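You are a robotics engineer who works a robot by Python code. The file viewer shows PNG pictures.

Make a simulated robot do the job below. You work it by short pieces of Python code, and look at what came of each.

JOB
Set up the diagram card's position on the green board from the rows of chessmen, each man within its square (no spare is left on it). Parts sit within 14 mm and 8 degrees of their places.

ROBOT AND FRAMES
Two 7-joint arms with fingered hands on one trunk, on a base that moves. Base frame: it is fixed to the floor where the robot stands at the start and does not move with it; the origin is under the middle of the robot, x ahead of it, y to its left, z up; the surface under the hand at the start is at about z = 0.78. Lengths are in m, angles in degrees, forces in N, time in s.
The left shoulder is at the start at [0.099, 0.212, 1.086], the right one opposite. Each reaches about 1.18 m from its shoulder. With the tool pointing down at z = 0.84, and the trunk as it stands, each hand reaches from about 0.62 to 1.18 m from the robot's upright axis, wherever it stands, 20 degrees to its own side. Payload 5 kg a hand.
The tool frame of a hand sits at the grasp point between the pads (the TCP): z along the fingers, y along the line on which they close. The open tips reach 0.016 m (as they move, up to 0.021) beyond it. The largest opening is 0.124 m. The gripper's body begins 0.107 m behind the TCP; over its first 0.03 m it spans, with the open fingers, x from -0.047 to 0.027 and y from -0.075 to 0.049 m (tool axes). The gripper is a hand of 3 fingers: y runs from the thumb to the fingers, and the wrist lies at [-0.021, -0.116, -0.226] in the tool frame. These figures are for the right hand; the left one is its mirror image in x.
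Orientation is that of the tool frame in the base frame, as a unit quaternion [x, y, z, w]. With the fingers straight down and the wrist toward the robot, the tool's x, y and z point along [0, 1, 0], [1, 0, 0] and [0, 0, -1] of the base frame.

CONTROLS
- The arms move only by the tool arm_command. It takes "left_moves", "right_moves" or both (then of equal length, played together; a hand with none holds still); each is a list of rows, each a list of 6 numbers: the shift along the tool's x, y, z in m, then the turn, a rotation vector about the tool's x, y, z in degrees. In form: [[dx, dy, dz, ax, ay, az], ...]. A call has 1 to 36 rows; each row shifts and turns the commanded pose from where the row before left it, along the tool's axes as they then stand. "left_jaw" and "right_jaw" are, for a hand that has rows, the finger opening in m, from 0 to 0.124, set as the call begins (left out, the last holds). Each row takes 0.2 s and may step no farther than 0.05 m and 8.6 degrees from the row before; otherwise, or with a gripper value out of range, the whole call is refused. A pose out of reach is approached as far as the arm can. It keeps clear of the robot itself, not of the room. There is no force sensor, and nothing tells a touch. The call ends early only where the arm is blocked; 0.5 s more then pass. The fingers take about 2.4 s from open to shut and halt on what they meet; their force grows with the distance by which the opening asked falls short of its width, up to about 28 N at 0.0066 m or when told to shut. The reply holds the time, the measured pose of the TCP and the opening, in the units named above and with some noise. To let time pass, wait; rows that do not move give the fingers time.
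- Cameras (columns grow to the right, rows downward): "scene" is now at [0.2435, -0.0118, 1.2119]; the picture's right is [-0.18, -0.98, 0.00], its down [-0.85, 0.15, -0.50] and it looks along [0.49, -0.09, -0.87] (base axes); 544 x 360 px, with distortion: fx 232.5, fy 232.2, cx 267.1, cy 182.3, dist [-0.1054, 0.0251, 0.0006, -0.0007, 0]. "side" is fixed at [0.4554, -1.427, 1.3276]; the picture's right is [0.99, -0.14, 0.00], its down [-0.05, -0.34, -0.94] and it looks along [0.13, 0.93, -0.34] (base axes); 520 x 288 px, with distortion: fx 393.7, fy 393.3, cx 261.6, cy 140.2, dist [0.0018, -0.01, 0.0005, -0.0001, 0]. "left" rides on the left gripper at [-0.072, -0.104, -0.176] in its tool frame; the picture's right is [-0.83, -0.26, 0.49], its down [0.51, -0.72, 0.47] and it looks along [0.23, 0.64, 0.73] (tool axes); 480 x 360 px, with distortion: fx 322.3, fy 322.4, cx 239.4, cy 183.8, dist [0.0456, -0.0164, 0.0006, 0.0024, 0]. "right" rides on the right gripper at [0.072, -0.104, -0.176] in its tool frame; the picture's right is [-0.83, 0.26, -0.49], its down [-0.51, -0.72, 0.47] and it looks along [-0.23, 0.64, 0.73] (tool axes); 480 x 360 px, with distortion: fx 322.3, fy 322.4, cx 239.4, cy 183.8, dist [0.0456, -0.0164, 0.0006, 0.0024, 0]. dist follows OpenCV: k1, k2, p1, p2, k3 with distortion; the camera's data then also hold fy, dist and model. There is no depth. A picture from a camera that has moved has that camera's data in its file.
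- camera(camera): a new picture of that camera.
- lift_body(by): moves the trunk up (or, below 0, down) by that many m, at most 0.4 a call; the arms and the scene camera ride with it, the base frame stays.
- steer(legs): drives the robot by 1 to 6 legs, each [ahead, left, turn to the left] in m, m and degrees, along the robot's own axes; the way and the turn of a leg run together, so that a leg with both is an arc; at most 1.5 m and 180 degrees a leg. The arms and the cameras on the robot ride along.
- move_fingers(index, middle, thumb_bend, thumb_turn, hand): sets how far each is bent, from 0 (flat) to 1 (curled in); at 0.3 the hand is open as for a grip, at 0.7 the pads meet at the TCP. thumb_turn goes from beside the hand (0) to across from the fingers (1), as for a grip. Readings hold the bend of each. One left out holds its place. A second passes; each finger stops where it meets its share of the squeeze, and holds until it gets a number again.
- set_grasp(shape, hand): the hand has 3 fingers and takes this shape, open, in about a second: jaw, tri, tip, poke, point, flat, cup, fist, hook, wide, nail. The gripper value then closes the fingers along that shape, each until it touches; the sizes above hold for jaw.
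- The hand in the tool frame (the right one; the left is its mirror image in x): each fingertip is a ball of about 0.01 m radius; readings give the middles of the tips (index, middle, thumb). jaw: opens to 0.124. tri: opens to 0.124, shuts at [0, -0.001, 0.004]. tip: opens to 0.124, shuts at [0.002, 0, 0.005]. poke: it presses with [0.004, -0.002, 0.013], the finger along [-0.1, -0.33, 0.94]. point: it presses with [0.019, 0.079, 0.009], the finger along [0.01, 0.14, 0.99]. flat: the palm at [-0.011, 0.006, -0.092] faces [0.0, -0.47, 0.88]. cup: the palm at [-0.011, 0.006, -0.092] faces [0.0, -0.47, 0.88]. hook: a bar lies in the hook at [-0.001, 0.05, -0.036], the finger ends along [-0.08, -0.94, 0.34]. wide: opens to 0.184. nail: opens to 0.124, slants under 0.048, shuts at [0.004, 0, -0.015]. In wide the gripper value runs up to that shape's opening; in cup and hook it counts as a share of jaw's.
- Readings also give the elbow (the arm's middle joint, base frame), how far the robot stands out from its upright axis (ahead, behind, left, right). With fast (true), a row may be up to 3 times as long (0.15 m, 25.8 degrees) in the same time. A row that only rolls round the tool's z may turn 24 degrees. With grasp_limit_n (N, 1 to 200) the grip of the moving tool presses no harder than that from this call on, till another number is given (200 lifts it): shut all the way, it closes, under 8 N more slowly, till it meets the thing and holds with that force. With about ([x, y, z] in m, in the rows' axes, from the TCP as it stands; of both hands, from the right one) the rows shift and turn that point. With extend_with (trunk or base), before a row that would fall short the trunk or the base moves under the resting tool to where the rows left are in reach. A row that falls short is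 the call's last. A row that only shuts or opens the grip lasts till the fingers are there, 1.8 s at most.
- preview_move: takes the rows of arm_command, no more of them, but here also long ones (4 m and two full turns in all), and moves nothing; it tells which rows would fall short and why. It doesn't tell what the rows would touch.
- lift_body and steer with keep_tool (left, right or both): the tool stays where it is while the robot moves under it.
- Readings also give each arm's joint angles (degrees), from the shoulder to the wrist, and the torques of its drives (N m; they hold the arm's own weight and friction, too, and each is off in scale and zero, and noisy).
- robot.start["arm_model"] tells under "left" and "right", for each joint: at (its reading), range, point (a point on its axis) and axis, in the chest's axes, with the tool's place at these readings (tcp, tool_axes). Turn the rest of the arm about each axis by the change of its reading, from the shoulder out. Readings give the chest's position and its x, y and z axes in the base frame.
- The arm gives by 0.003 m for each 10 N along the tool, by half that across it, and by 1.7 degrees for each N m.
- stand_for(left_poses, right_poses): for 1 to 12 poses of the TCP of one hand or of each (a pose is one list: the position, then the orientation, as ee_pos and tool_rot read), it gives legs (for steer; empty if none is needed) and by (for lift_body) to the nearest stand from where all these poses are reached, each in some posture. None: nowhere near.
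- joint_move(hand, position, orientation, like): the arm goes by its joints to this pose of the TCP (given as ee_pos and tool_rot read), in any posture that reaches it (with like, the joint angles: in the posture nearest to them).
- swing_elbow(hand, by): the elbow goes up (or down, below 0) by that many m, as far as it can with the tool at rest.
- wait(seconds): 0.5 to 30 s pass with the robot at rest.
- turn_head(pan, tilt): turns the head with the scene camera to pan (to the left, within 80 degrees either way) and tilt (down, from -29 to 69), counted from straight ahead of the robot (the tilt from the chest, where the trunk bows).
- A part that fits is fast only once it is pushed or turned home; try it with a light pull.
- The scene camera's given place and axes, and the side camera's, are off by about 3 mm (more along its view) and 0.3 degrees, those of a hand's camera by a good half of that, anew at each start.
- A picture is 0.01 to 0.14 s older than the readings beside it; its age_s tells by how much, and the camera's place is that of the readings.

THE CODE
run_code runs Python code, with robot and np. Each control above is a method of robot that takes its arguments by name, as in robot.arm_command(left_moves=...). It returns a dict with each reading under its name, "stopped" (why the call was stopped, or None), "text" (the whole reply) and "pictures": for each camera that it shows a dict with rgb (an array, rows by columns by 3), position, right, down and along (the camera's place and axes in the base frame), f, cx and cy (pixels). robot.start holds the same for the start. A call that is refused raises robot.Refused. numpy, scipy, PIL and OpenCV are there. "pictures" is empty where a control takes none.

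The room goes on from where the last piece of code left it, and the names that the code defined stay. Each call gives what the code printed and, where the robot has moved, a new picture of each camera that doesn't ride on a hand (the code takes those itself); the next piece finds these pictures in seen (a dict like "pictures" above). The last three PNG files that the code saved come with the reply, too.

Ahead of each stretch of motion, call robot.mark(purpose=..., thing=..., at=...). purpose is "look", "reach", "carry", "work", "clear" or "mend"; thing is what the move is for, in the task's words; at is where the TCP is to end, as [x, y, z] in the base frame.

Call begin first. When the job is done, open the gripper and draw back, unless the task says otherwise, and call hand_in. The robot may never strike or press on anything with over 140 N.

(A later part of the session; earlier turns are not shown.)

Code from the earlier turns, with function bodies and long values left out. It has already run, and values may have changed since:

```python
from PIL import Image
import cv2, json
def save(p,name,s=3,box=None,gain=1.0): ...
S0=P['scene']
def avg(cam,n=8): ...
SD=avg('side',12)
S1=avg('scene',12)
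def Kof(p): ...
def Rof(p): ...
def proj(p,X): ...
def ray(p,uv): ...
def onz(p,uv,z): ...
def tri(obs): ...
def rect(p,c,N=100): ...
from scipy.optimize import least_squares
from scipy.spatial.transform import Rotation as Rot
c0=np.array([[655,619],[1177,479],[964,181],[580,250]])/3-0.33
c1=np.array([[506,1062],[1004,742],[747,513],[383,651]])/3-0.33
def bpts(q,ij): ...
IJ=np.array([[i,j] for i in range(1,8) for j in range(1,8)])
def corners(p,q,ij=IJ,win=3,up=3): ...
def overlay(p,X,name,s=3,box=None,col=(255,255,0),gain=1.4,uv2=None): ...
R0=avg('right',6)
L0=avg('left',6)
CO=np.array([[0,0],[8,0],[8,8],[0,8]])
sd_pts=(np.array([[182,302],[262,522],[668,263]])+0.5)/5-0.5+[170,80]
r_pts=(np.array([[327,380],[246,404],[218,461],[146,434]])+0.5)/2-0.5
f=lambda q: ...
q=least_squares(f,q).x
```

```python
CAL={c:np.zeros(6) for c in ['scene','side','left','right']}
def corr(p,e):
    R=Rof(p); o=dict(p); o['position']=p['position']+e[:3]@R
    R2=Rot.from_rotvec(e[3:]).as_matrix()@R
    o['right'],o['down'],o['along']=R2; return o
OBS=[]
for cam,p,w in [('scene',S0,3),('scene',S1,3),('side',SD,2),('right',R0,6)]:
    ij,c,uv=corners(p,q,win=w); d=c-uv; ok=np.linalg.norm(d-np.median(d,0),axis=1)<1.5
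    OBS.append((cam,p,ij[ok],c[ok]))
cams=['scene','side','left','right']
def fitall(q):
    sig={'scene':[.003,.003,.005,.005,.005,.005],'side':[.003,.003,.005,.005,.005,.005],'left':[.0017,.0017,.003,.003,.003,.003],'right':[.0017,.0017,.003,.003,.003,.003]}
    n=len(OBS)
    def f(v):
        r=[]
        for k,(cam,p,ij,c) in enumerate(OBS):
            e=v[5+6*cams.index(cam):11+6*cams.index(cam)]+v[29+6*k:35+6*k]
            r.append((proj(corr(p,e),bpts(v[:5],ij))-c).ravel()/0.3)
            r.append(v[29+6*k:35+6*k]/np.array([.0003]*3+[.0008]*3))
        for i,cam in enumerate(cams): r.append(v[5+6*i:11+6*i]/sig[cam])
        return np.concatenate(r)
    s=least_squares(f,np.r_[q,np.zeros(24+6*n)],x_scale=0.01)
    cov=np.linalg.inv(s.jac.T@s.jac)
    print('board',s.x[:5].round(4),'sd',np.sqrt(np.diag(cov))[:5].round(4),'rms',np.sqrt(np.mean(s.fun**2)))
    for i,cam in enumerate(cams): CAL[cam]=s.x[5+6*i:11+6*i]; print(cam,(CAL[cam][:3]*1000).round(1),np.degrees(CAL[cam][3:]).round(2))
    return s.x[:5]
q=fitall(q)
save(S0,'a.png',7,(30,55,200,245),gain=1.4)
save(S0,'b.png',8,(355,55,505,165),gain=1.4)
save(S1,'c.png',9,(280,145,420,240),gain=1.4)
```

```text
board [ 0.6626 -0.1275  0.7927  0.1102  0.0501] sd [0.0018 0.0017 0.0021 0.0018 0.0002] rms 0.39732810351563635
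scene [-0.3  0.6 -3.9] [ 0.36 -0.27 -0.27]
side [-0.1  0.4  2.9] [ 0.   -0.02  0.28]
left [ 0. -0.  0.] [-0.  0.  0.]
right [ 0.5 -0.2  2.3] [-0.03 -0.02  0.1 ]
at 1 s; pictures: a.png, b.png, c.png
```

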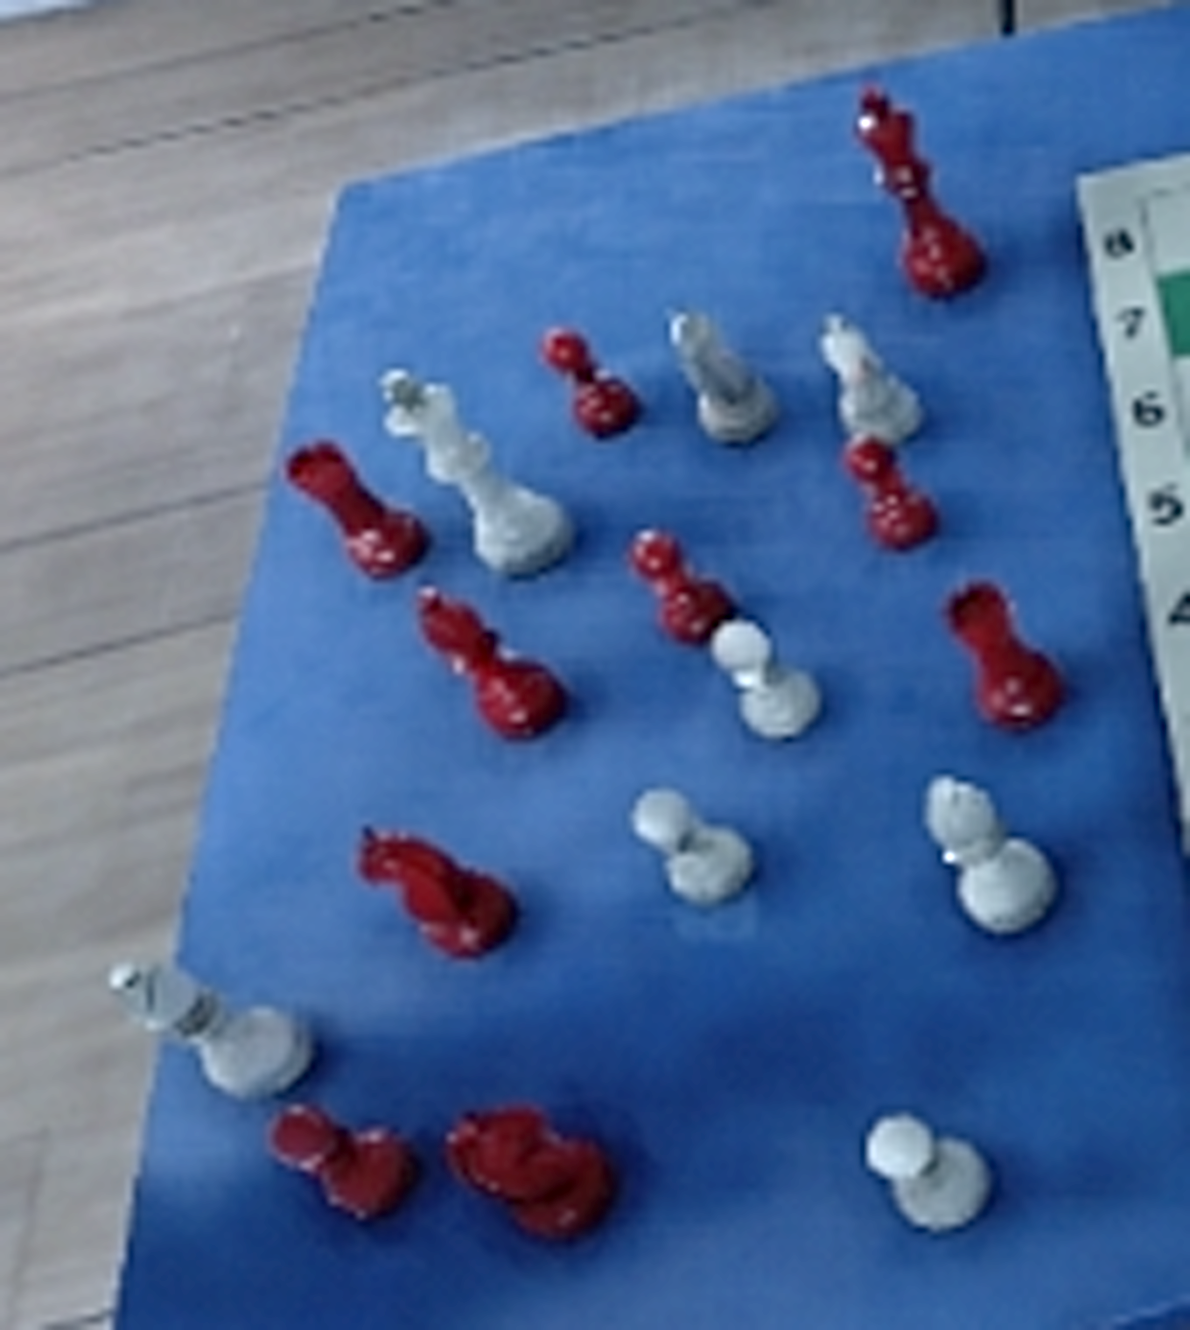

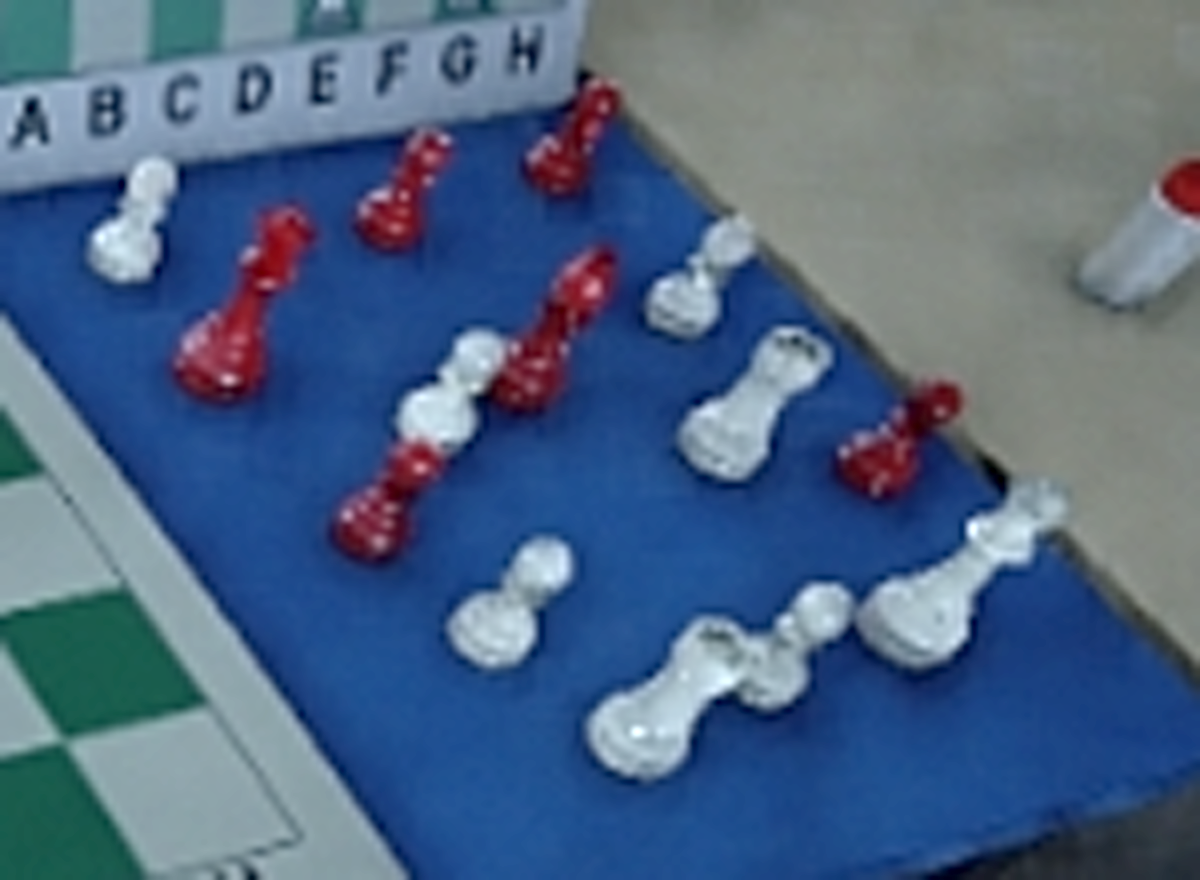

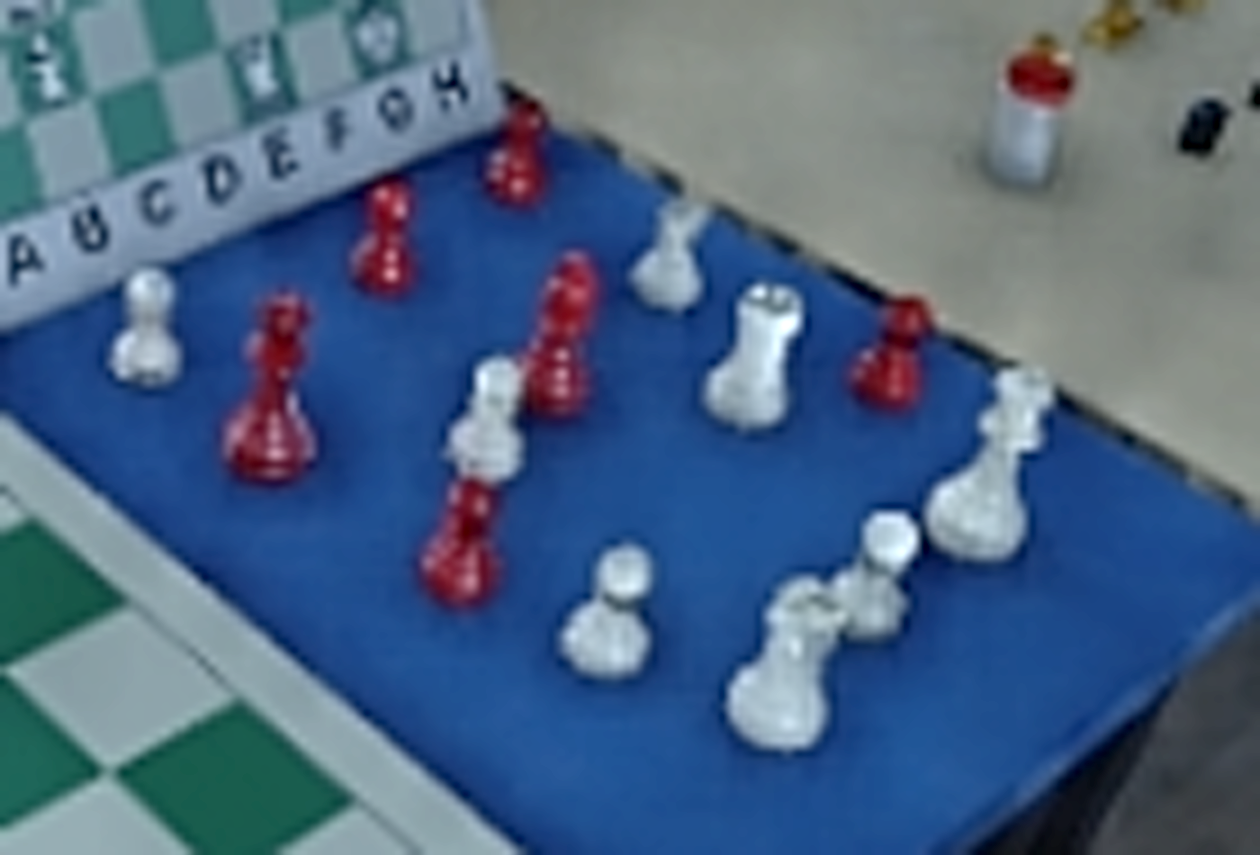

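```python
cS0,cS1,cSD,cR0,cL0=corr(S0,CAL['scene']),corr(S1,CAL['scene']),corr(SD,CAL['side']),corr(R0,CAL['right']),corr(L0,CAL['left'])
def px(pt,s,o): return (np.array(pt,float)+0.5)/s-0.5+np.array(o)
# name: (base centre, top/head) in enlarged S0 crops
Lm={'rK':((943,260),(873,92)),'rP1':((604,406),(565,349)),'wN1':((737,408),(688,322)),'wN2':((881,412),(838,325)),
'rP2':((901,516),(871,458)),'wK':((522,533),(397,378)),'rR1':((387,542),(316,460)),'rB1':((521,699),(428,598)),
'rP3':((696,610),(655,555)),'wP1':((780,703),(742,646)),'rR2':((1019,688),(976,602)),'wP2':((709,865),(663,816)),
'wB1':((1007,886),(946,783)),'rN1':((469,914),(372,842)),'wB2':((257,1051),(121,975)),'rP4':((368,1173),(304,1137)),
'rN2':((563,1189),(466,1135)),'wP3':((941,1184),(900,1147))}
Rm={'wP4':((125,252),(152,180)),'rQ':((219,362),(290,212)),'rP5':((388,220),(429,150)),'rP6':((556,167),(599,99)),
'rB2':((529,376),(607,253)),'wP5':((683,304),(729,240)),'wP6':((437,417),(479,354)),'wR1':((724,441),(795,345)),
'rP7':((877,465),(937,404)),'rP8':((370,526),(415,464)),'wP7':((493,629),(542,563)),'wR2':((639,734),(716,638)),
'wP8':((770,677),(820,608)),'wQ':((914,622),(1043,490))}
PX={}
for k,(b,t) in Lm.items(): PX[k]=(px(b,7,(30,55)),px(t,7,(30,55)))
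for k,(b,t) in Rm.items(): PX[k]=(px(b,8,(355,55)),px(t,8,(355,55)))
sdtop={'wP4':(709,510),'rQ':(608,468),'rP5':(773,604),'rP6':(875,692),'rB2':(615,572),'wP5':(705,704),'wP6':(564,579),'wR1':(557,660),'rP7':(541,750),'rP8':(470,543),'wP7':(391,564),'wR2':(307,568),'wP8':(350,645),'wQ':(381,649),
'rK':(627,153),'wK':(465,113),'wB2':(247,125),'rB1':(383,144),'rP3':(421,186),'rP2':(463,208),'wP3':(162,232),'rR2':(369,213)}
for k,u in sdtop.items():
    X,e=tri([(cS0,PX[k][1]),(cSD,px(u,5,(170,80)))])
    # height where base-centre ray is nearest to the axis
    d=ray(cS0,PX[k][0])[0]; o=cS0['position']; t=((X-o)[:2]@d[:2])/(d[:2]@d[:2]); B=o+t*d
    print(k,X.round(4),e,'base',B.round(4))
save(SD,'a.png',12,(220,165,355,255),gain=1.8)
save(SD,'b.png',12,(190,95,310,145),gain=1.8)
```

```text
wP4 [ 0.7464 -0.4134  0.816 ] [array([0.05, 0.29]), array([ 0.18, -0.21])] base [ 0.7459 -0.414   0.7864]
rQ [ 0.6834 -0.4197  0.8494] [array([0.03, 0.16]), array([ 0.1, -0.1])] base [ 0.6826 -0.4206  0.7882]
rP5 [ 0.7508 -0.5294  0.8167] [array([0.04, 0.23]), array([ 0.17, -0.18])] base [ 0.7516 -0.5286  0.7862]
rP6 [ 0.7754 -0.6205  0.8159] [array([0.02, 0.15]), array([ 0.13, -0.14])] base [ 0.7758 -0.6202  0.7856]
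rB2 [ 0.6621 -0.5329  0.8421] [array([-0.1 , -0.49]), array([-0.37,  0.34])] base [ 0.6602 -0.5344  0.7889]
wP5 [ 0.6897 -0.6214  0.8165] [array([0.04, 0.19]), array([ 0.17, -0.15])] base [ 0.6897 -0.6214  0.7883]
wP6 [ 0.6453 -0.4881  0.8165] [array([0.  , 0.01]), array([ 0.01, -0.01])] base [ 0.6455 -0.4879  0.7884]
wR1 [ 0.6221 -0.5924  0.8291] [array([0.05, 0.21]), array([ 0.18, -0.14])] base [ 0.6208 -0.5932  0.7878]
rP7 [ 0.6032 -0.6498  0.8154] [array([-0.06, -0.21]), array([-0.21,  0.15])] base [ 0.6034 -0.6496  0.786 ]
rP8 [ 0.6007 -0.4383  0.8159] [array([-0.02, -0.06]), array([-0.04,  0.03])] base [ 0.6014 -0.4377  0.7873]
wP7 [ 0.5541 -0.4579  0.8162] [array([0.04, 0.11]), array([ 0.09, -0.06])] base [ 0.5538 -0.4581  0.7865]
wR2 [ 0.5072 -0.4818  0.8299] [array([0.16, 0.42]), array([ 0.34, -0.2 ])] base [ 0.5055 -0.4828  0.7882]
wP8 [ 0.5239 -0.5427  0.816 ] [array([0., 0.]), array([ 0., -0.])] base [ 0.5205 -0.5445  0.7867]
wQ [ 0.5333 -0.6063  0.8492] [array([-0.07, -0.17]), array([-0.16,  0.1 ])] base [ 0.5311 -0.6073  0.7909]
rK [0.8254 0.175  0.8649] [array([0.07, 0.16]), array([ 0.04, -0.09])] base [0.8251 0.1761 0.7887]
wK [0.7056 0.3247 0.8651] [array([0.05, 0.08]), array([ 0.02, -0.04])] base [0.705  0.3256 0.7905]
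wB2 [0.5045 0.3751 0.8446] [array([-0.65, -1.23]), array([-0.39,  0.4 ])] base [0.5038 0.3756 0.7896]
rB1 [0.6279 0.3122 0.8412] [array([-0.02, -0.05]), array([-0.01,  0.02])] base [0.6273 0.313  0.7883]
rP3 [0.6558 0.2551 0.8167] [array([-0.1, -0.2]), array([-0.07,  0.09])] base [0.6557 0.2554 0.7873]
rP2 [0.6838 0.1827 0.8178] [array([-0.03, -0.08]), array([-0.03,  0.04])] base [0.6836 0.1833 0.7888]
wP3 [0.4267 0.1601 0.8138] [array([-0., -0.]), array([-0.,  0.])] base [0.4266 0.1602 0.7851]
rR2 [0.5983 0.1382 0.8305] [array([-0.03, -0.08]), array([-0.03,  0.03])] base [0.5979 0.1392 0.7867]
at 1 s; pictures: a.png, b.png
```

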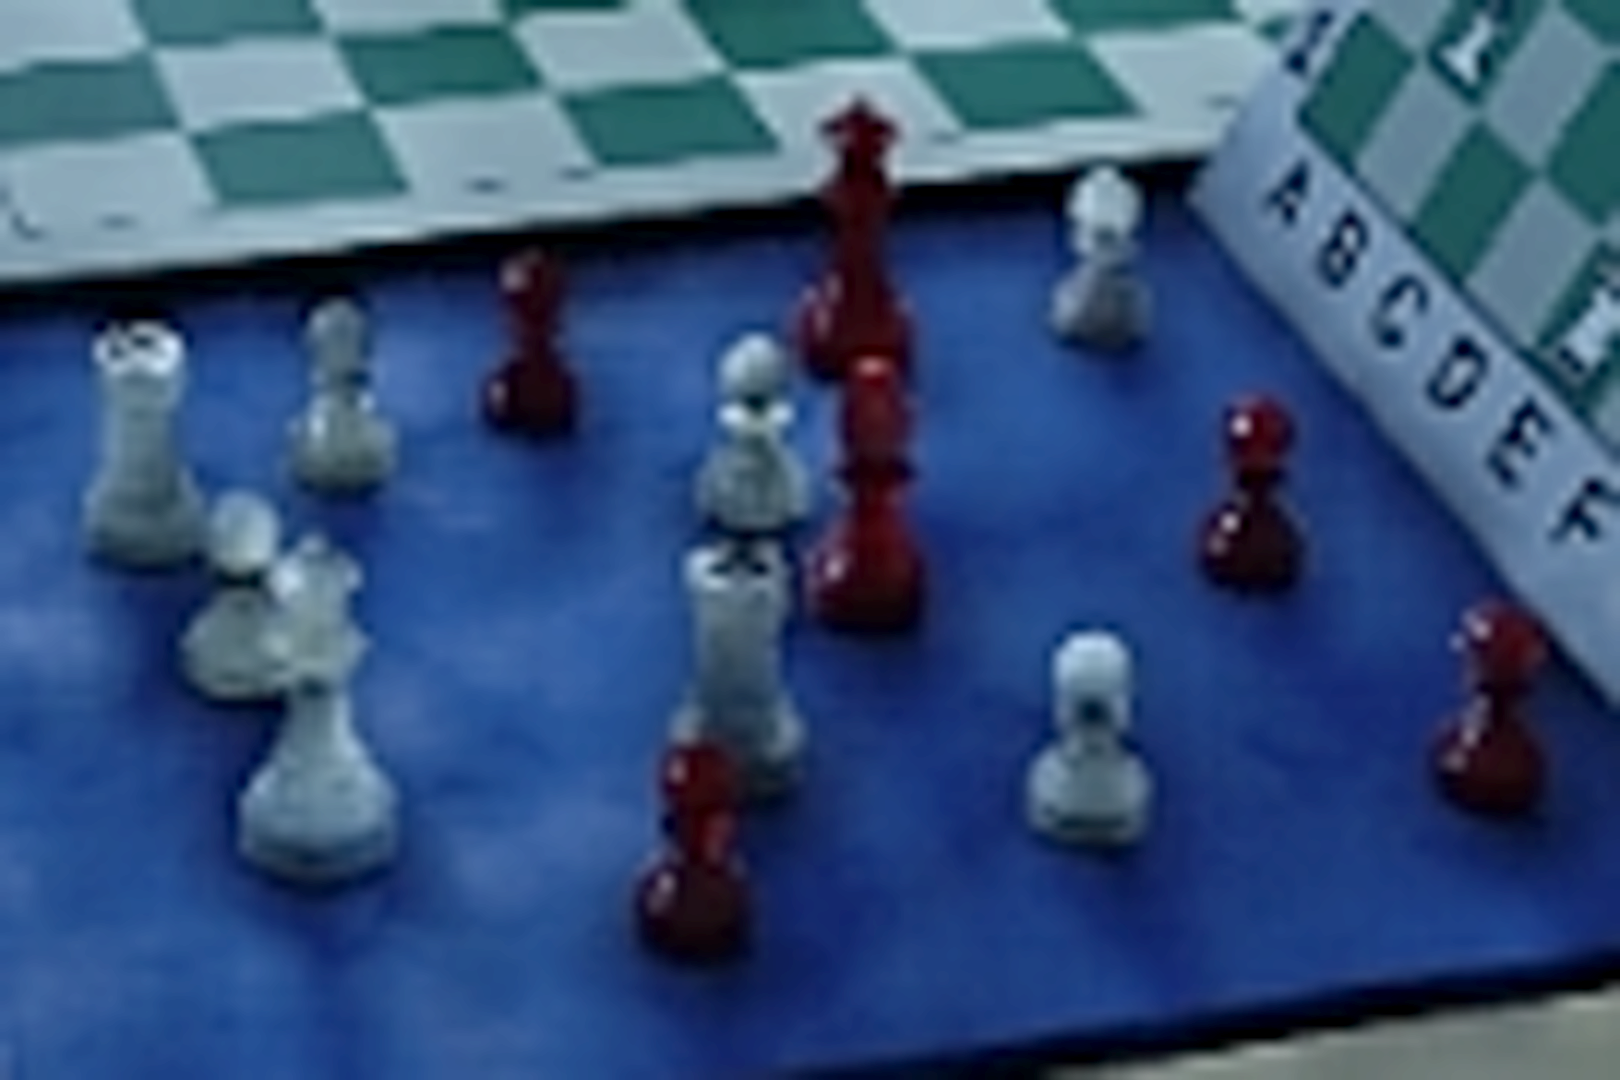

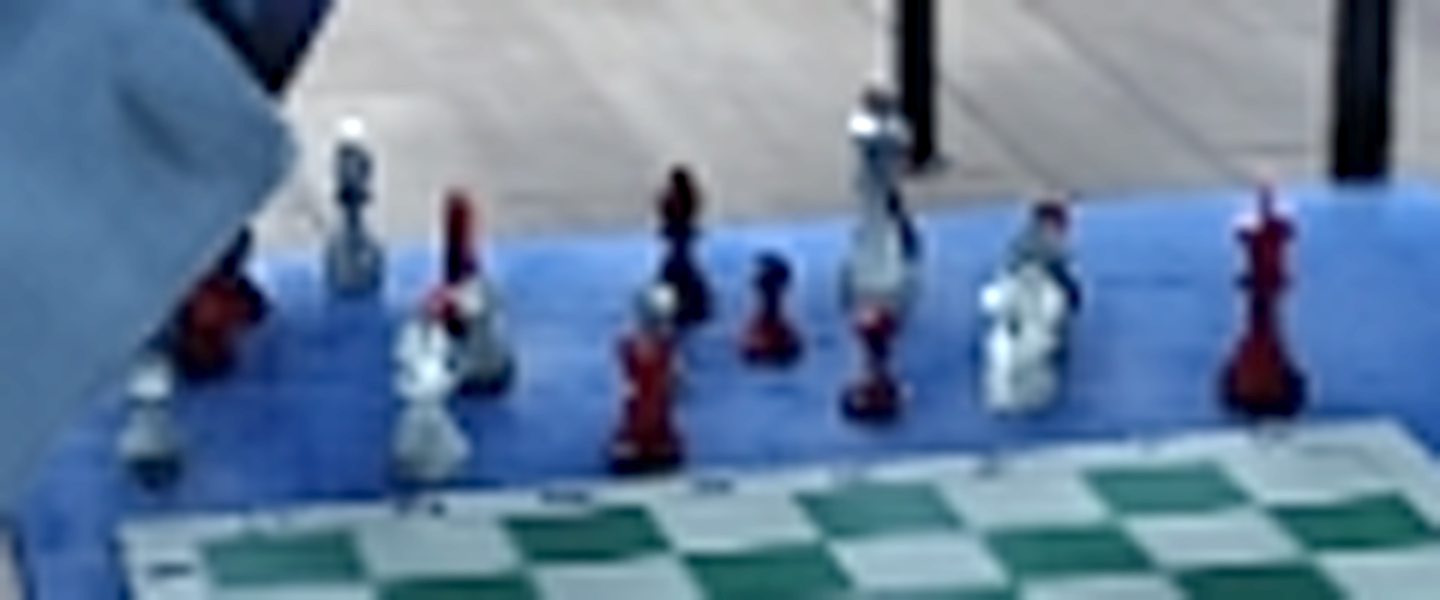

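```python
PROF={ # (height mm, radius mm)
'P':[(0,11.5),(4,12),(7,11),(10,9),(15,6),(21,4),(23,6.5),(25,6.5),(26,4),(28,4.5),(30,6.3),(34,7.5),(38,6.3),(40,4.5),(41.5,0.5)],
'R':[(0,13),(5,13.5),(9,12),(14,9),(22,7.5),(34,7),(37,9.5),(48,9.8)],
'B':[(0,13),(5,13.5),(9,12),(14,8.5),(22,5.5),(30,4.2),(32,8),(35,8),(37,5),(40,6),(45,7.5),(51,6),(56,3),(58,2.8),(61,1)],
'Q':[(0,15),(5,15.5),(10,14),(16,9.5),(26,6),(40,4.5),(43,9),(46,9),(49,6),(54,6),(61,9),(63,8),(65,3),(69,1.5)],
'K':[(0,15.5),(5,16),(10,14.5),(17,10),(28,6.5),(45,5),(48,9.5),(51,9.5),(54,6),(60,7),(69,10),(71,8),(73,3),(83,2.5)],
'N':[(0,13),(5,13.5),(9,12),(13,10),(25,11),(40,12),(48,9),(53,3)]}
ZT=0.782
PC={}
for k in PX:
    t=k[1]; h={'P':0.8163,'R':0.8298,'B':0.842,'Q':0.8493,'K':0.865}.get(t)
    b=onz(cS0,PX[k][0],0.7875)[0][:2]
    PC[k]=b if h is None else (b+onz(cS0,PX[k][1],h)[0][:2])/2
def sil(p,xy,z0,t,box,s):
    pr=np.array(PROF[t])/1000; a=np.linspace(0,2*np.pi,20,endpoint=False)
    m=np.zeros(((box[3]-box[1])*s,(box[2]-box[0])*s),np.uint8)
    X=np.array([[np.c_[xy[0]+r*np.cos(a),xy[1]+r*np.sin(a),np.full(20,z0+h)]] for h,r in pr]).reshape(-1,3)
    U=((proj(p,X)-box[:2]+0.5)*s-0.5).reshape(len(pr),20,2)
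    if np.abs(U).max()>1e4: return m
    for i in range(len(pr)-1):
        hull=cv2.convexHull((np.r_[U[i],U[i+1]]*16).astype(np.int32)); cv2.fillConvexPoly(m,hull,255,cv2.LINE_8,4)
    return m
def show(p,name,s,box=None,items=None,gain=1.4,X=None):
    box=box or (0,0,p['rgb'].shape[1],p['rgb'].shape[0])
    im=overlay(p,np.array(X) if X is not None else np.array([[0,0,-50.]]),None,s,box,gain=gain)
    for k,(xy,z0) in (items if items is not None else {k:(PC[k],ZT) for k in PC}).items():
        if (np.r_[xy,z0]-p['position'])@p['along']<0.05: continue
        m=sil(p,xy,z0,k[1],box,s); cs,_=cv2.findContours(m,cv2.RETR_LIST,cv2.CHAIN_APPROX_NONE)
        cv2.drawContours(im,cs,-1,(255,255,0),1)
    if name: Image.fromarray(im).save(name)
    return im
show(cS0,'a.png',7,(30,55,200,245)); show(cSD,'b.png',12,(220,165,355,255),gain=1.8)
Image.fromarray(np.hstack([show(cL0,None,5,(340,220,480,360)),show(cR0,None,5,(130,220,270,360))])).save('c.png')
for k in PC: print(k,PC[k].round(4))
```

```text
rK [0.8264 0.1759]
rP1 [0.7708 0.307 ]
wN1 [0.7567 0.2526]
wN2 [0.7414 0.1954]
rP2 [0.6851 0.1836]
wK [0.7072 0.3265]
rR1 [0.7159 0.3805]
rB1 [0.6275 0.3125]
rP3 [0.6555 0.2551]
wP1 [0.6079 0.2201]
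rR2 [0.598  0.1386]
wP2 [0.5463 0.2377]
wB1 [0.5212 0.1407]
rN1 [0.5427 0.316 ]
wB2 [0.5042 0.3765]
rP4 [0.4574 0.3313]
rN2 [0.4426 0.2706]
wP3 [0.4256 0.1592]
wP4 [ 0.7459 -0.4132]
rQ [ 0.6837 -0.4207]
rP5 [ 0.7512 -0.5287]
rP6 [ 0.7746 -0.6189]
rB2 [ 0.6609 -0.5341]
wP5 [ 0.6907 -0.6224]
wP6 [ 0.646  -0.4887]
wR1 [ 0.6216 -0.5926]
rP7 [ 0.6019 -0.6476]
rP8 [ 0.6007 -0.4376]
wP7 [ 0.5538 -0.4575]
wR2 [ 0.5072 -0.4829]
wP8 [ 0.5218 -0.5429]
wQ [ 0.533 -0.609]
at 1 s; pictures: a.png, b.png, c.png
```

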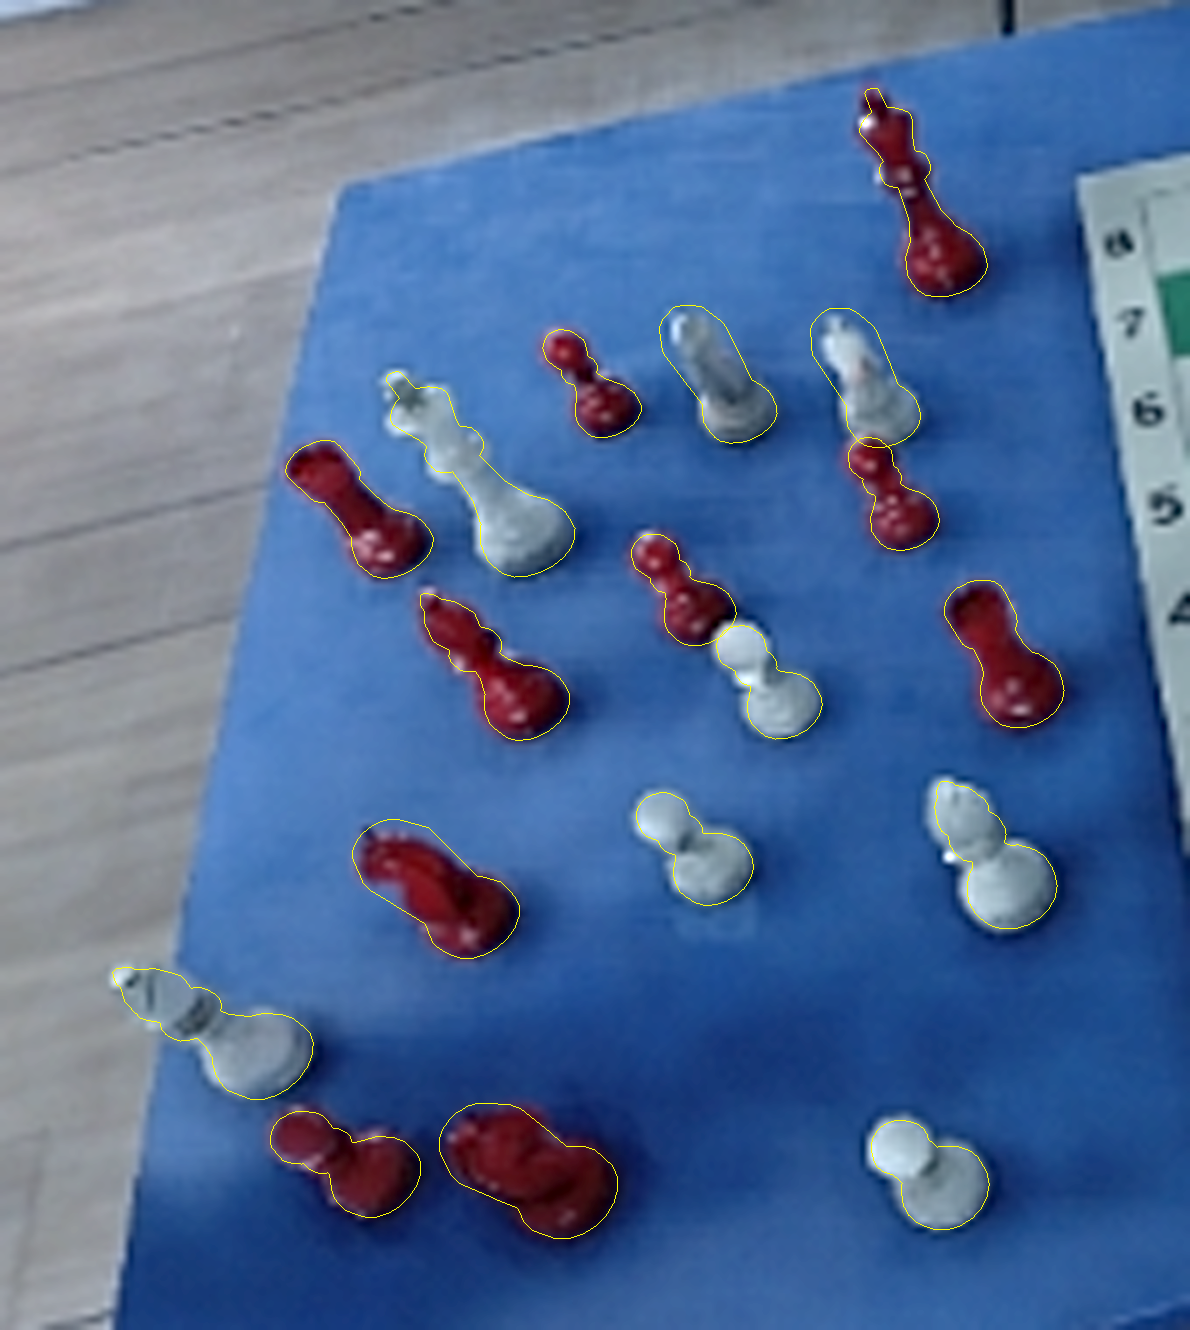

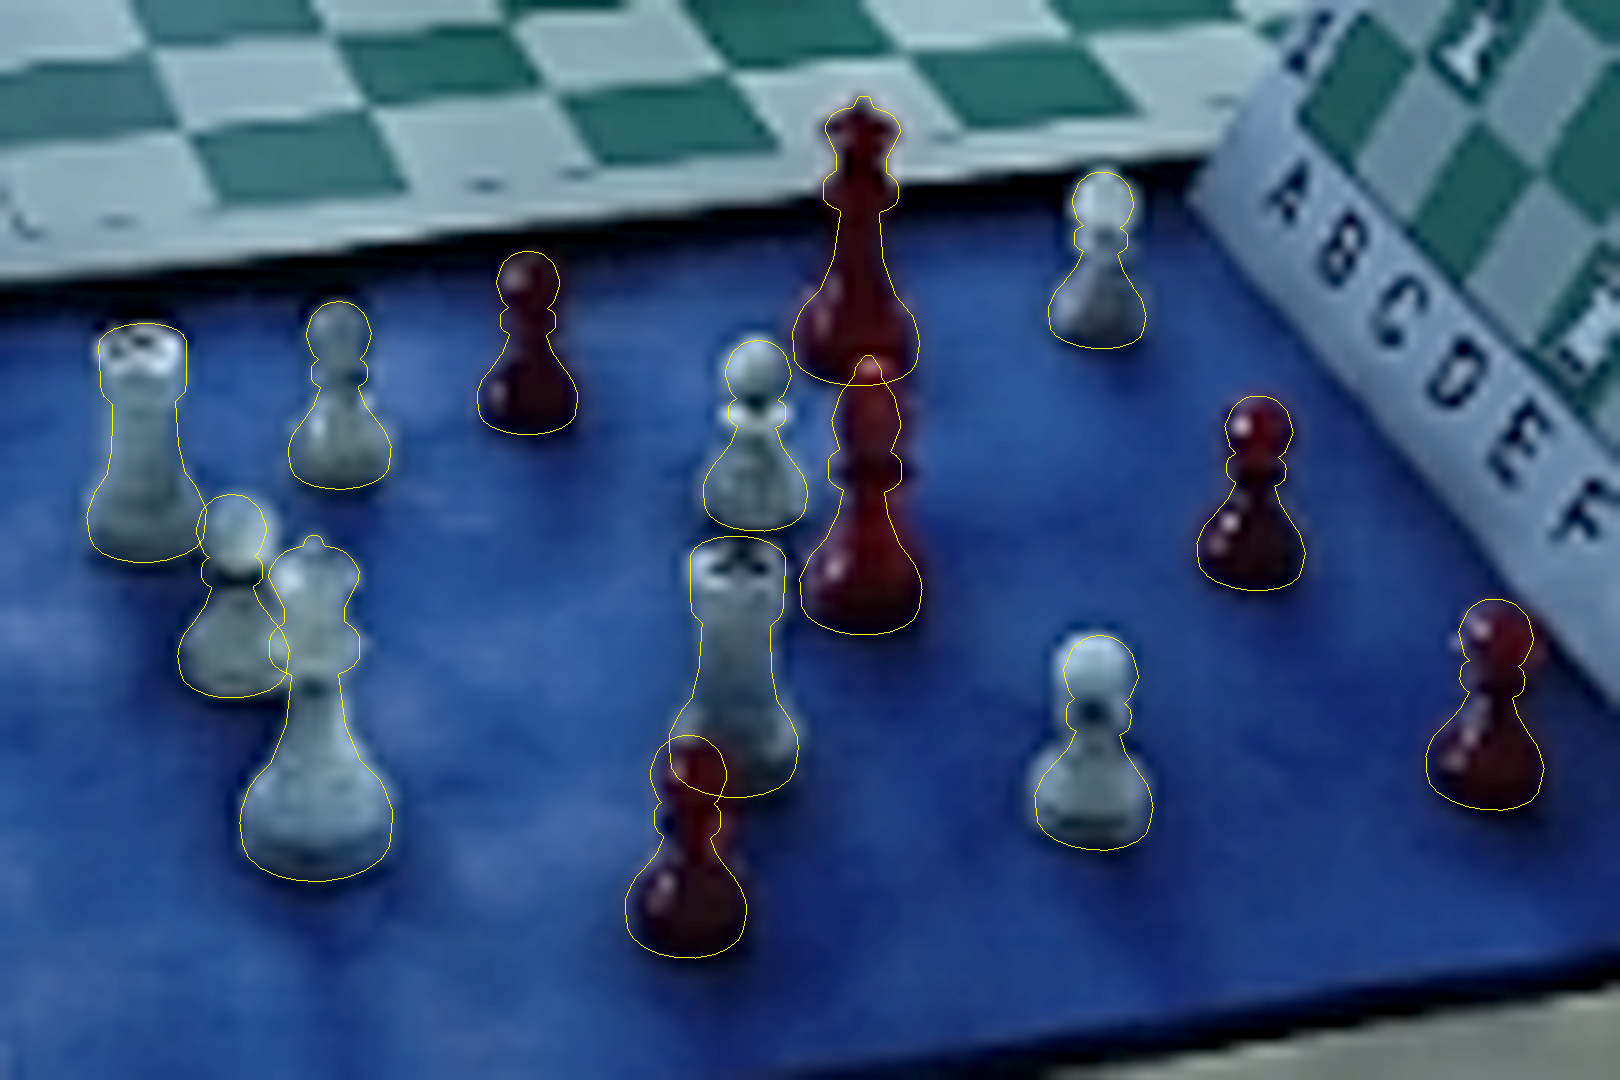

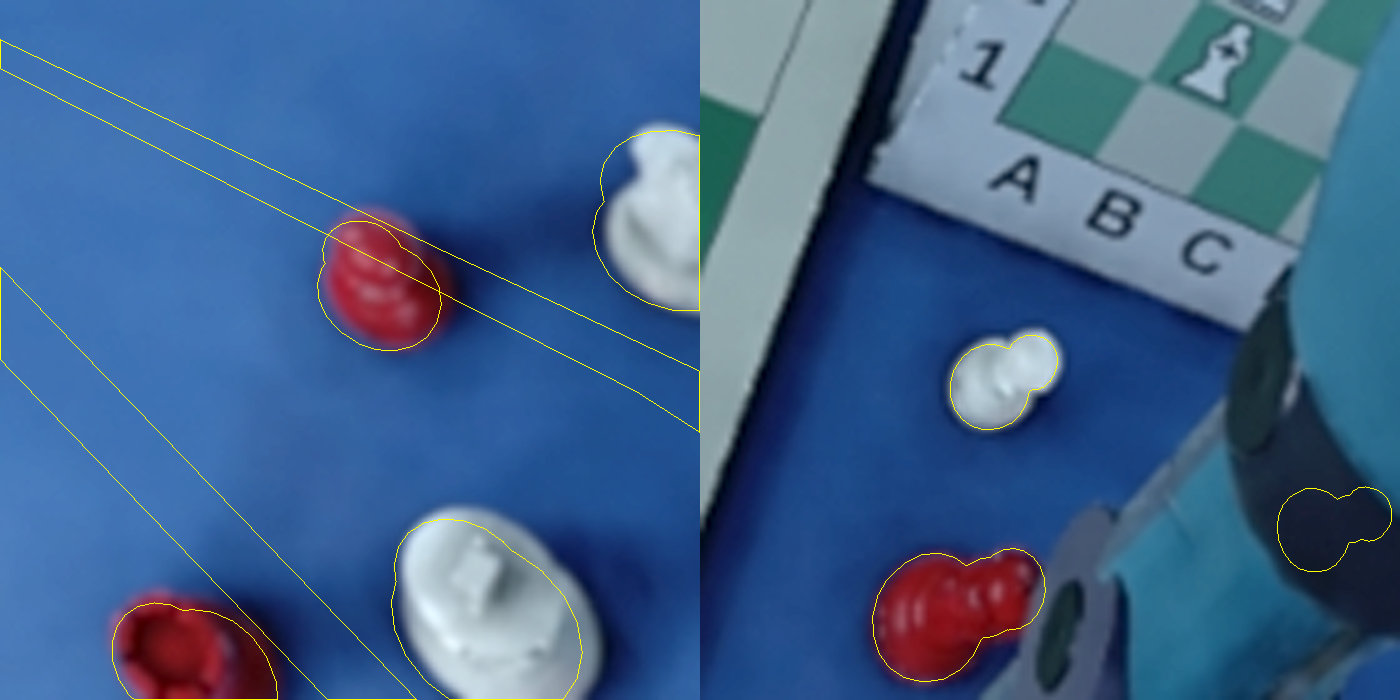

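```python
ZB=q[2]
def sq(n): return bpts(q,[[ord(n[0])-97+0.5,int(n[1])-0.5]])[0]
def Ryaw(psi):
    a=np.radians(psi); y=np.array([np.cos(a),np.sin(a),0]); z=np.array([0,0,-1.]); return np.c_[np.cross(y,z),y,z]
def pose(p,psi): return list(map(float,p))+list(map(float,Rot.from_matrix(Ryaw(psi)).as_quat()))
for n in ['a3','b3','b2','d4','f4','g2','h3','g1','e1','g5','h5','g6','f6','f7','g8','d6','d7','c8','b5','a7']: print(n,sq(n).round(3))
Lp=[pose([*PC[k],0.82],0) for k in ['rK','wK','wB1','wP3','rN1']]+[pose([*sq(n)[:2],0.84],-30) for n in ['g1','g8','b2','g5']]
Rp=[pose([*PC[k],0.82],0) for k in ['wQ','wR2','wP4','rP5']]+[pose([*sq(n)[:2],0.84],25) for n in ['b3','e1','d7','g2']]
print(robot.stand_for(left_poses=Lp,right_poses=Rp))
print(robot.stand_for(left_poses=Lp))
print(robot.stand_for(right_poses=Rp))
AM=robot.start['arm_model']
def fk(hand,ang):
    m=AM[hand]; R=np.eye(3); t=np.zeros(3); pts=[]
    for a,a0,p,ax in zip(ang,m['at'],m['point'],m['axis']):
        p=np.array(p); ax=np.array(ax)/np.linalg.norm(ax)
        pts.append(R@p+t)
        Rj=Rot.from_rotvec(ax*np.radians(a-a0)).as_matrix(); t=t+R@(p-Rj@p); R=R@Rj
    return R@np.array(m['tcp'])+t,R@np.array(m['tool_axes']).T,np.array(pts)
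st=robot.start; Cp=np.array(st['chest position']); Ca=np.array(st['chest axes']).T
for h in ['left','right']:
    p,R,pts=fk(h,st[h+'_joint angles']); print(Cp+Ca@p,(Ca@R).round(2)); print((pts@Ca.T+Cp).round(3))
```

```text
a3 [0.569 0.038 0.793]
b3 [ 0.574 -0.011  0.793]
b2 [ 0.524 -0.017  0.793]
d4 [ 0.635 -0.105  0.793]
f4 [ 0.646 -0.205  0.793]
g2 [ 0.552 -0.266  0.793]
h3 [ 0.607 -0.31   0.793]
g1 [ 0.502 -0.271  0.793]
e1 [ 0.491 -0.172  0.793]
g5 [ 0.701 -0.249  0.793]
h5 [ 0.707 -0.299  0.793]
g6 [ 0.751 -0.244  0.793]
f6 [ 0.746 -0.194  0.793]
f7 [ 0.795 -0.188  0.793]
g8 [ 0.851 -0.233  0.793]
d6 [ 0.735 -0.094  0.793]
d7 [ 0.784 -0.089  0.793]
c8 [ 0.829 -0.034  0.793]
b5 [ 0.674 -0.     0.793]
a7 [0.768 0.06  0.793]
{'stopped': None, 'text': 'legs: [[0.0, -0.15, 0.0]]\nby: 0.2', 'legs': [[0.0, -0.15, 0.0]], 'by': 0.2, 'pictures': {}}
{'stopped': None, 'text': 'legs: [[0.0, -0.15, 0.0]]\nby: 0.2', 'legs': [[0.0, -0.15, 0.0]], 'by': 0.2, 'pictures': {}}
{'stopped': None, 'text': 'legs: [[-0.075, 0.0, 0.0]]\nby: 0.0', 'legs': [[-0.075, 0.0, 0.0]], 'by': 0.0, 'pictures': {}}
[0.76681965 0.40354259 1.02708004] [[ 0.  1.  0.]
 [ 1. -0. -0.]
 [-0.  0. -1.]]
[[0.098 0.128 1.086]
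 [0.098 0.212 1.086]
 [0.184 0.306 1.021]
 [0.409 0.523 0.894]
 [0.505 0.506 1.003]
 [0.651 0.425 1.252]
 [0.684 0.425 1.209]]
[ 0.67878934 -0.35374494  1.07995142] [[-0.  1.  0.]
 [ 1.  0. -0.]
 [-0.  0. -1.]]
[[ 0.098 -0.128  1.086]
 [ 0.098 -0.212  1.086]
 [ 0.161 -0.338  1.06 ]
 [ 0.332 -0.625  1.022]
 [ 0.424 -0.562  1.116]
 [ 0.563 -0.375  1.305]
 [ 0.596 -0.375  1.262]]
at 1 s; pictures: scene, side
```

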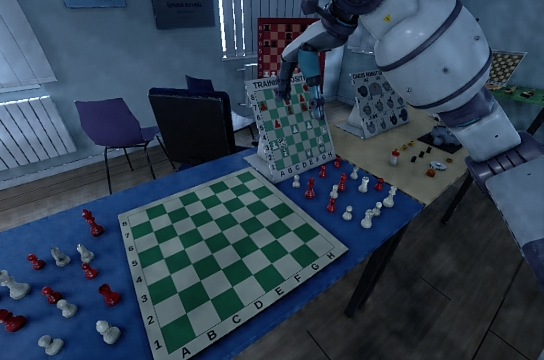

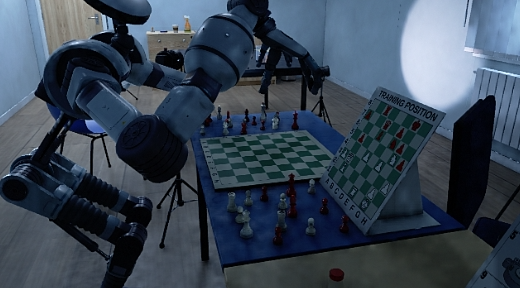

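```python
def ik(hand,p,R,Cp,Ca,a0,wreg=0.02):
    lo,hi=np.array(AM[hand]['range']).T
    pc=Ca.T@(np.array(p)-Cp); Rc=Ca.T@R; mid=(lo+hi)/2; hw=(hi-lo)/2
    def f(a):
        t,Rr,pts=fk(hand,a)
        return np.r_[(t-pc)*100,Rot.from_matrix(Rr@Rc.T).as_rotvec()*20,wreg*((a-mid)/hw)**4*10]
    s=least_squares(f,np.clip(a0,lo+1,hi-1),bounds=(lo,hi),max_nfev=60,x_scale=30)
    t,Rr,pts=fk(hand,s.x)
    return s.x,np.linalg.norm(s.fun[:6]),np.min(np.minimum(s.x-lo,hi-s.x)),Cp+Ca@pts[3]
import time
t0=time.time()
for dx,dy,dz in [(0,-0.14,0.2),(-0.1,-0.14,0.2),(-0.1,-0.14,0.12)]:
    C=Cp+[dx,dy,dz]; print('stand',dx,dy,dz)
    for h,lst in [('left',[(PC['wP3'],0),(PC['wB1'],0),(PC['wK'],0),(sq('g1'),-40),(sq('g8'),-30),(sq('a3'),0)]),('right',[(PC['wR2'],0),(PC['wQ'],0),(sq('e1'),20),(sq('b3'),40)])]:
        for p,psi in lst:
          o=[]
          for z in [0.82,0.93]:
            a,e,m,el=ik(h,[p[0],p[1],z],Ryaw(psi),C,Ca,np.array(st[h+'_joint angles']))
            o.append(f'e{e:.2f} m{m:.0f} el{el.round(2)}')
          print(h,np.round(p[:2],2),psi,a.round(0),o)
print(time.time()-t0)
```

```text
stand 0 -0.14 0.2
left [0.43 0.16] 0 [ 117.   94. -106.  144.   49.  -52.   60.] ['e1.37 m0 el[0.15 0.55 1.24]', 'e5.91 m0 el[0.1  0.55 1.28]']
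left [0.52 0.14] 0 [100.  82. -86. 144.  35. -66.  74.] ['e0.00 m6 el[0.13 0.51 1.09]', 'e0.65 m0 el[0.19 0.54 1.24]']
left [0.71 0.33] 0 [ 50.  65. -13. 111.  52. -67.  27.] ['e0.00 m38 el[0.17 0.47 1.03]', 'e0.00 m33 el[0.18 0.5  1.09]']
left [ 0.5  -0.27] -40 [ 94.  26. -80. 133.  33. -86.  58.] ['e0.00 m17 el[0.36 0.24 0.92]', 'e0.01 m11 el[0.48 0.25 1.05]']
left [ 0.85 -0.23] -30 [ 96.  19. -62.  88.  42. -71.  29.] ['e0.00 m42 el[0.5  0.2  1.05]', 'e0.00 m42 el[0.51 0.2  1.07]']
left [0.57 0.04] 0 [ 71.  57. -51. 141.  30. -90.  67.] ['e0.00 m10 el[0.23 0.44 1.01]', 'e0.01 m3 el[0.28 0.46 1.07]']
right [ 0.51 -0.48] 0 [  76.   92.  -64.  144. -145.   57. -110.] ['e0.00 m7 el[ 0.06 -0.79  1.09]', 'e0.01 m0 el[ 0.12 -0.83  1.28]']
right [ 0.53 -0.61] 0 [  76.  102.  -66.  132. -134.   38. -124.] ['e0.00 m12 el[ 0.1  -0.83  1.28]', 'e0.00 m12 el[ 0.07 -0.83  1.34]']
right [ 0.49 -0.17] 20 [ 106.   46.  -93.  144. -147.   84. -100.] ['e0.01 m0 el[ 0.42 -0.67  1.12]', 'e1.01 m0 el[ 0.44 -0.67  1.16]']
right [ 0.57 -0.01] 40 [ 117.   27.  -99.  125. -138.   67. -112.] ['e0.00 m14 el[ 0.51 -0.54  1.13]', 'e0.00 m19 el[ 0.53 -0.54  1.21]']
stand -0.1 -0.14 0.2
left [0.43 0.16] 0 [ 49.  80. -33. 144.  35. -69.  66.] ['e0.00 m7 el[0.02 0.51 1.1 ]', 'e0.00 m0 el[0.05 0.54 1.19]']
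left [0.52 0.14] 0 [ 63.  66. -38. 133.  38. -77.  56.] ['e0.00 m18 el[0.1  0.48 1.05]', 'e0.00 m11 el[0.12 0.5  1.1 ]']
left [0.71 0.33] 0 [ 63.  45.  -9.  96.  42. -78.  11.] ['e0.00 m52 el[0.16 0.42 0.99]', 'e0.00 m37 el[0.18 0.41 1.  ]']
left [ 0.5  -0.27] -40 [ 93.  26. -73. 121.  38. -80.  46.] ['e0.00 m29 el[0.3  0.23 0.95]', 'e0.00 m23 el[0.38 0.25 1.05]']
left [ 0.85 -0.23] -30 [104.  13. -67.  67.  51. -62.  20.] ['e0.00 m35 el[0.43 0.13 1.08]', 'e0.00 m36 el[0.44 0.15 1.12]']
left [0.57 0.04] 0 [ 80.  52. -54. 127.  34. -85.  61.] ['e0.00 m23 el[0.17 0.39 0.97]', 'e0.00 m17 el[0.23 0.43 1.07]']
right [ 0.51 -0.48] 0 [  90.   81.  -71.  132. -138.   60. -118.] ['e0.00 m14 el[ 0.08 -0.8   1.15]', 'e0.00 m12 el[ 0.09 -0.82  1.23]']
right [ 0.53 -0.61] 0 [  80.   89.  -61.  121. -126.   46. -134.] ['e0.00 m25 el[ 0.06 -0.82  1.23]', 'e0.00 m23 el[ 0.04 -0.83  1.27]']
right [ 0.49 -0.17] 20 [ 113.   46.  -96.  134. -143.   74. -104.] ['e0.00 m8 el[ 0.33 -0.66  1.12]', 'e0.00 m10 el[ 0.35 -0.67  1.2 ]']
right [ 0.57 -0.01] 40 [ 120.   27.  -99.  112. -131.   58. -122.] ['e0.00 m23 el[ 0.43 -0.52  1.16]', 'e0.00 m32 el[ 0.44 -0.53  1.23]']
stand -0.1 -0.14 0.12
left [0.43 0.16] 0 [ 86.  85. -57. 144.  53. -70.  63.] ['e0.00 m2 el[0.05 0.54 1.1 ]', 'e1.39 m0 el[0.07 0.55 1.17]']
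left [0.52 0.14] 0 [ 75.  69. -41. 135.  48. -81.  57.] ['e0.00 m13 el[0.11 0.49 1.01]', 'e0.00 m9 el[0.14 0.51 1.07]']
left [0.71 0.33] 0 [ 72.  54. -19.  98.  51. -79.  18.] ['e0.00 m46 el[0.17 0.44 0.95]', 'e0.01 m36 el[0.19 0.45 0.99]']
left [ 0.5  -0.27] -40 [110.  27. -81. 123.  49. -77.  55.] ['e0.00 m24 el[0.37 0.25 0.97]', 'e0.00 m21 el[0.43 0.26 1.09]']
left [ 0.85 -0.23] -30 [110.  14. -68.  69.  56. -66.  22.] ['e0.00 m36 el[0.44 0.15 1.03]', 'e0.00 m37 el[0.46 0.16 1.09]']
left [0.57 0.04] 0 [ 89.  54. -54. 130.  42. -90.  62.] ['e0.01 m18 el[0.21 0.42 0.95]', 'e0.01 m14 el[0.26 0.44 1.04]']
right [ 0.51 -0.48] 0 [ 102.   83.  -72.  134. -127.   65. -122.] ['e0.00 m13 el[ 0.09 -0.82  1.14]', 'e0.00 m10 el[ 0.08 -0.82  1.18]']
right [ 0.53 -0.61] 0 [  33.   99.  -10.  123. -116.   45. -134.] ['e0.00 m25 el[ 0.04 -0.83  1.18]', 'e0.00 m21 el[ 0.04 -0.82  1.28]']
right [ 0.49 -0.17] 20 [ 122.   46.  -93.  136. -132.   76. -105.] ['e0.00 m12 el[ 0.34 -0.67  1.1 ]', 'e0.00 m8 el[ 0.35 -0.67  1.18]']
right [ 0.57 -0.01] 40 [ 125.   27.  -95.  114. -123.   62. -124.] ['e0.00 m30 el[ 0.44 -0.53  1.13]', 'e0.00 m30 el[ 0.44 -0.54  1.19]']
19.160682439804077
at 1 s; pictures: none, as the robot has not moved
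```

```python
robot.mark(purpose='reach',thing='rows of chessmen',at=[0.54,-0.495,1.08])
r=robot.steer(legs=[[-0.14,-0.14,0]]); print(r['stopped'],r['robot x, y, heading'])
r=robot.lift_body(by=0.2,keep_tool='both'); print(r['stopped'])
r=robot.turn_head(pan=0,tilt=48); print(r['text'])
S2=avg('scene',8); L1=avg('left',4); R1=avg('right',4); SD1=avg('side',6)
print({k:v for k,v in S2.items() if k!='rgb'})
show(corr(S2,CAL['scene']),'a.png',3,X=bpts(q,IJ))
save(L1,'b.png',2,gain=1.3); save(R1,'c.png',2,gain=1.3)
```

```text
None [-0.1362, -0.138, -0.1]
None
t: 8.3
left_ee_pos: [0.6298, 0.2619, 1.0259]
left_tool_rot: [0.708, 0.707, -0.001, 0.0]
left_opening: 0.1237
left_shape: jaw
left_bend: [0.3, 0.3, 0.3, 0.97]
left_fingertips: [[-0.0092, 0.0714, 0.0042], [0.0166, 0.0708, 0.0055], [0.0006, -0.0721, 0.0012]]
left_joint angles: [57.5, 39.8, -8.1, 103.1, 38.9, -92.4, 14.5]
left_joint torques: [27.69, 21.47, 10.73, 4.92, -0.3, 0.98, -0.89]
left_elbow: [0.164, 0.3757, 0.9977]
right_ee_pos: [0.5407, -0.4937, 1.0794]
right_tool_rot: [0.707, 0.707, 0.0, 0.0]
right_opening: 0.1236
right_shape: jaw
right_bend: [0.3, 0.3, 0.3, 0.97]
right_fingertips: [[0.0093, 0.0711, 0.0041], [-0.0155, 0.0714, 0.0048], [-0.0006, -0.072, 0.0021]]
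right_joint angles: [73.7, 67.3, -40.2, 119.0, -121.9, 80.4, -137.6]
right_joint torques: [33.14, 16.07, 15.24, 3.3, -0.77, -1.22, 0.4]
right_elbow: [0.1005, -0.7837, 1.1752]
trunk travel left (down, up): [-0.475, 0.089]
robot x, y, heading: [-0.1367, -0.1385, -0.1]
stands out: [0.862, 0.26, 0.604, 0.738]
chest position: [-0.0964, -0.1399, 1.2927]
chest axes: [[0.9202, -0.0012, -0.3915], [0.0013, 1.0, 0.0], [0.3915, -0.0005, 0.9202]]
head pan, tilt: [0.0, 48.0]
{'position': array([ 0.0572, -0.1403,  1.44  ]), 'right': array([-4.e-04, -1.e+00,  0.e+00]), 'down': array([-7.430e-01,  3.000e-04, -6.693e-01]), 'along': array([ 6.693e-01, -3.000e-04, -7.430e-01]), 'f': 232.5, 'cx': 267.1, 'cy': 182.3, 'fy': 232.2, 'dist': array([-0.1054,  0.0251,  0.0006, -0.0007,  0.    ]), 'model': 'radial', 'age_s': 0.041}
at 8 s; pictures: scene, side, a.png, b.png, c.png
```

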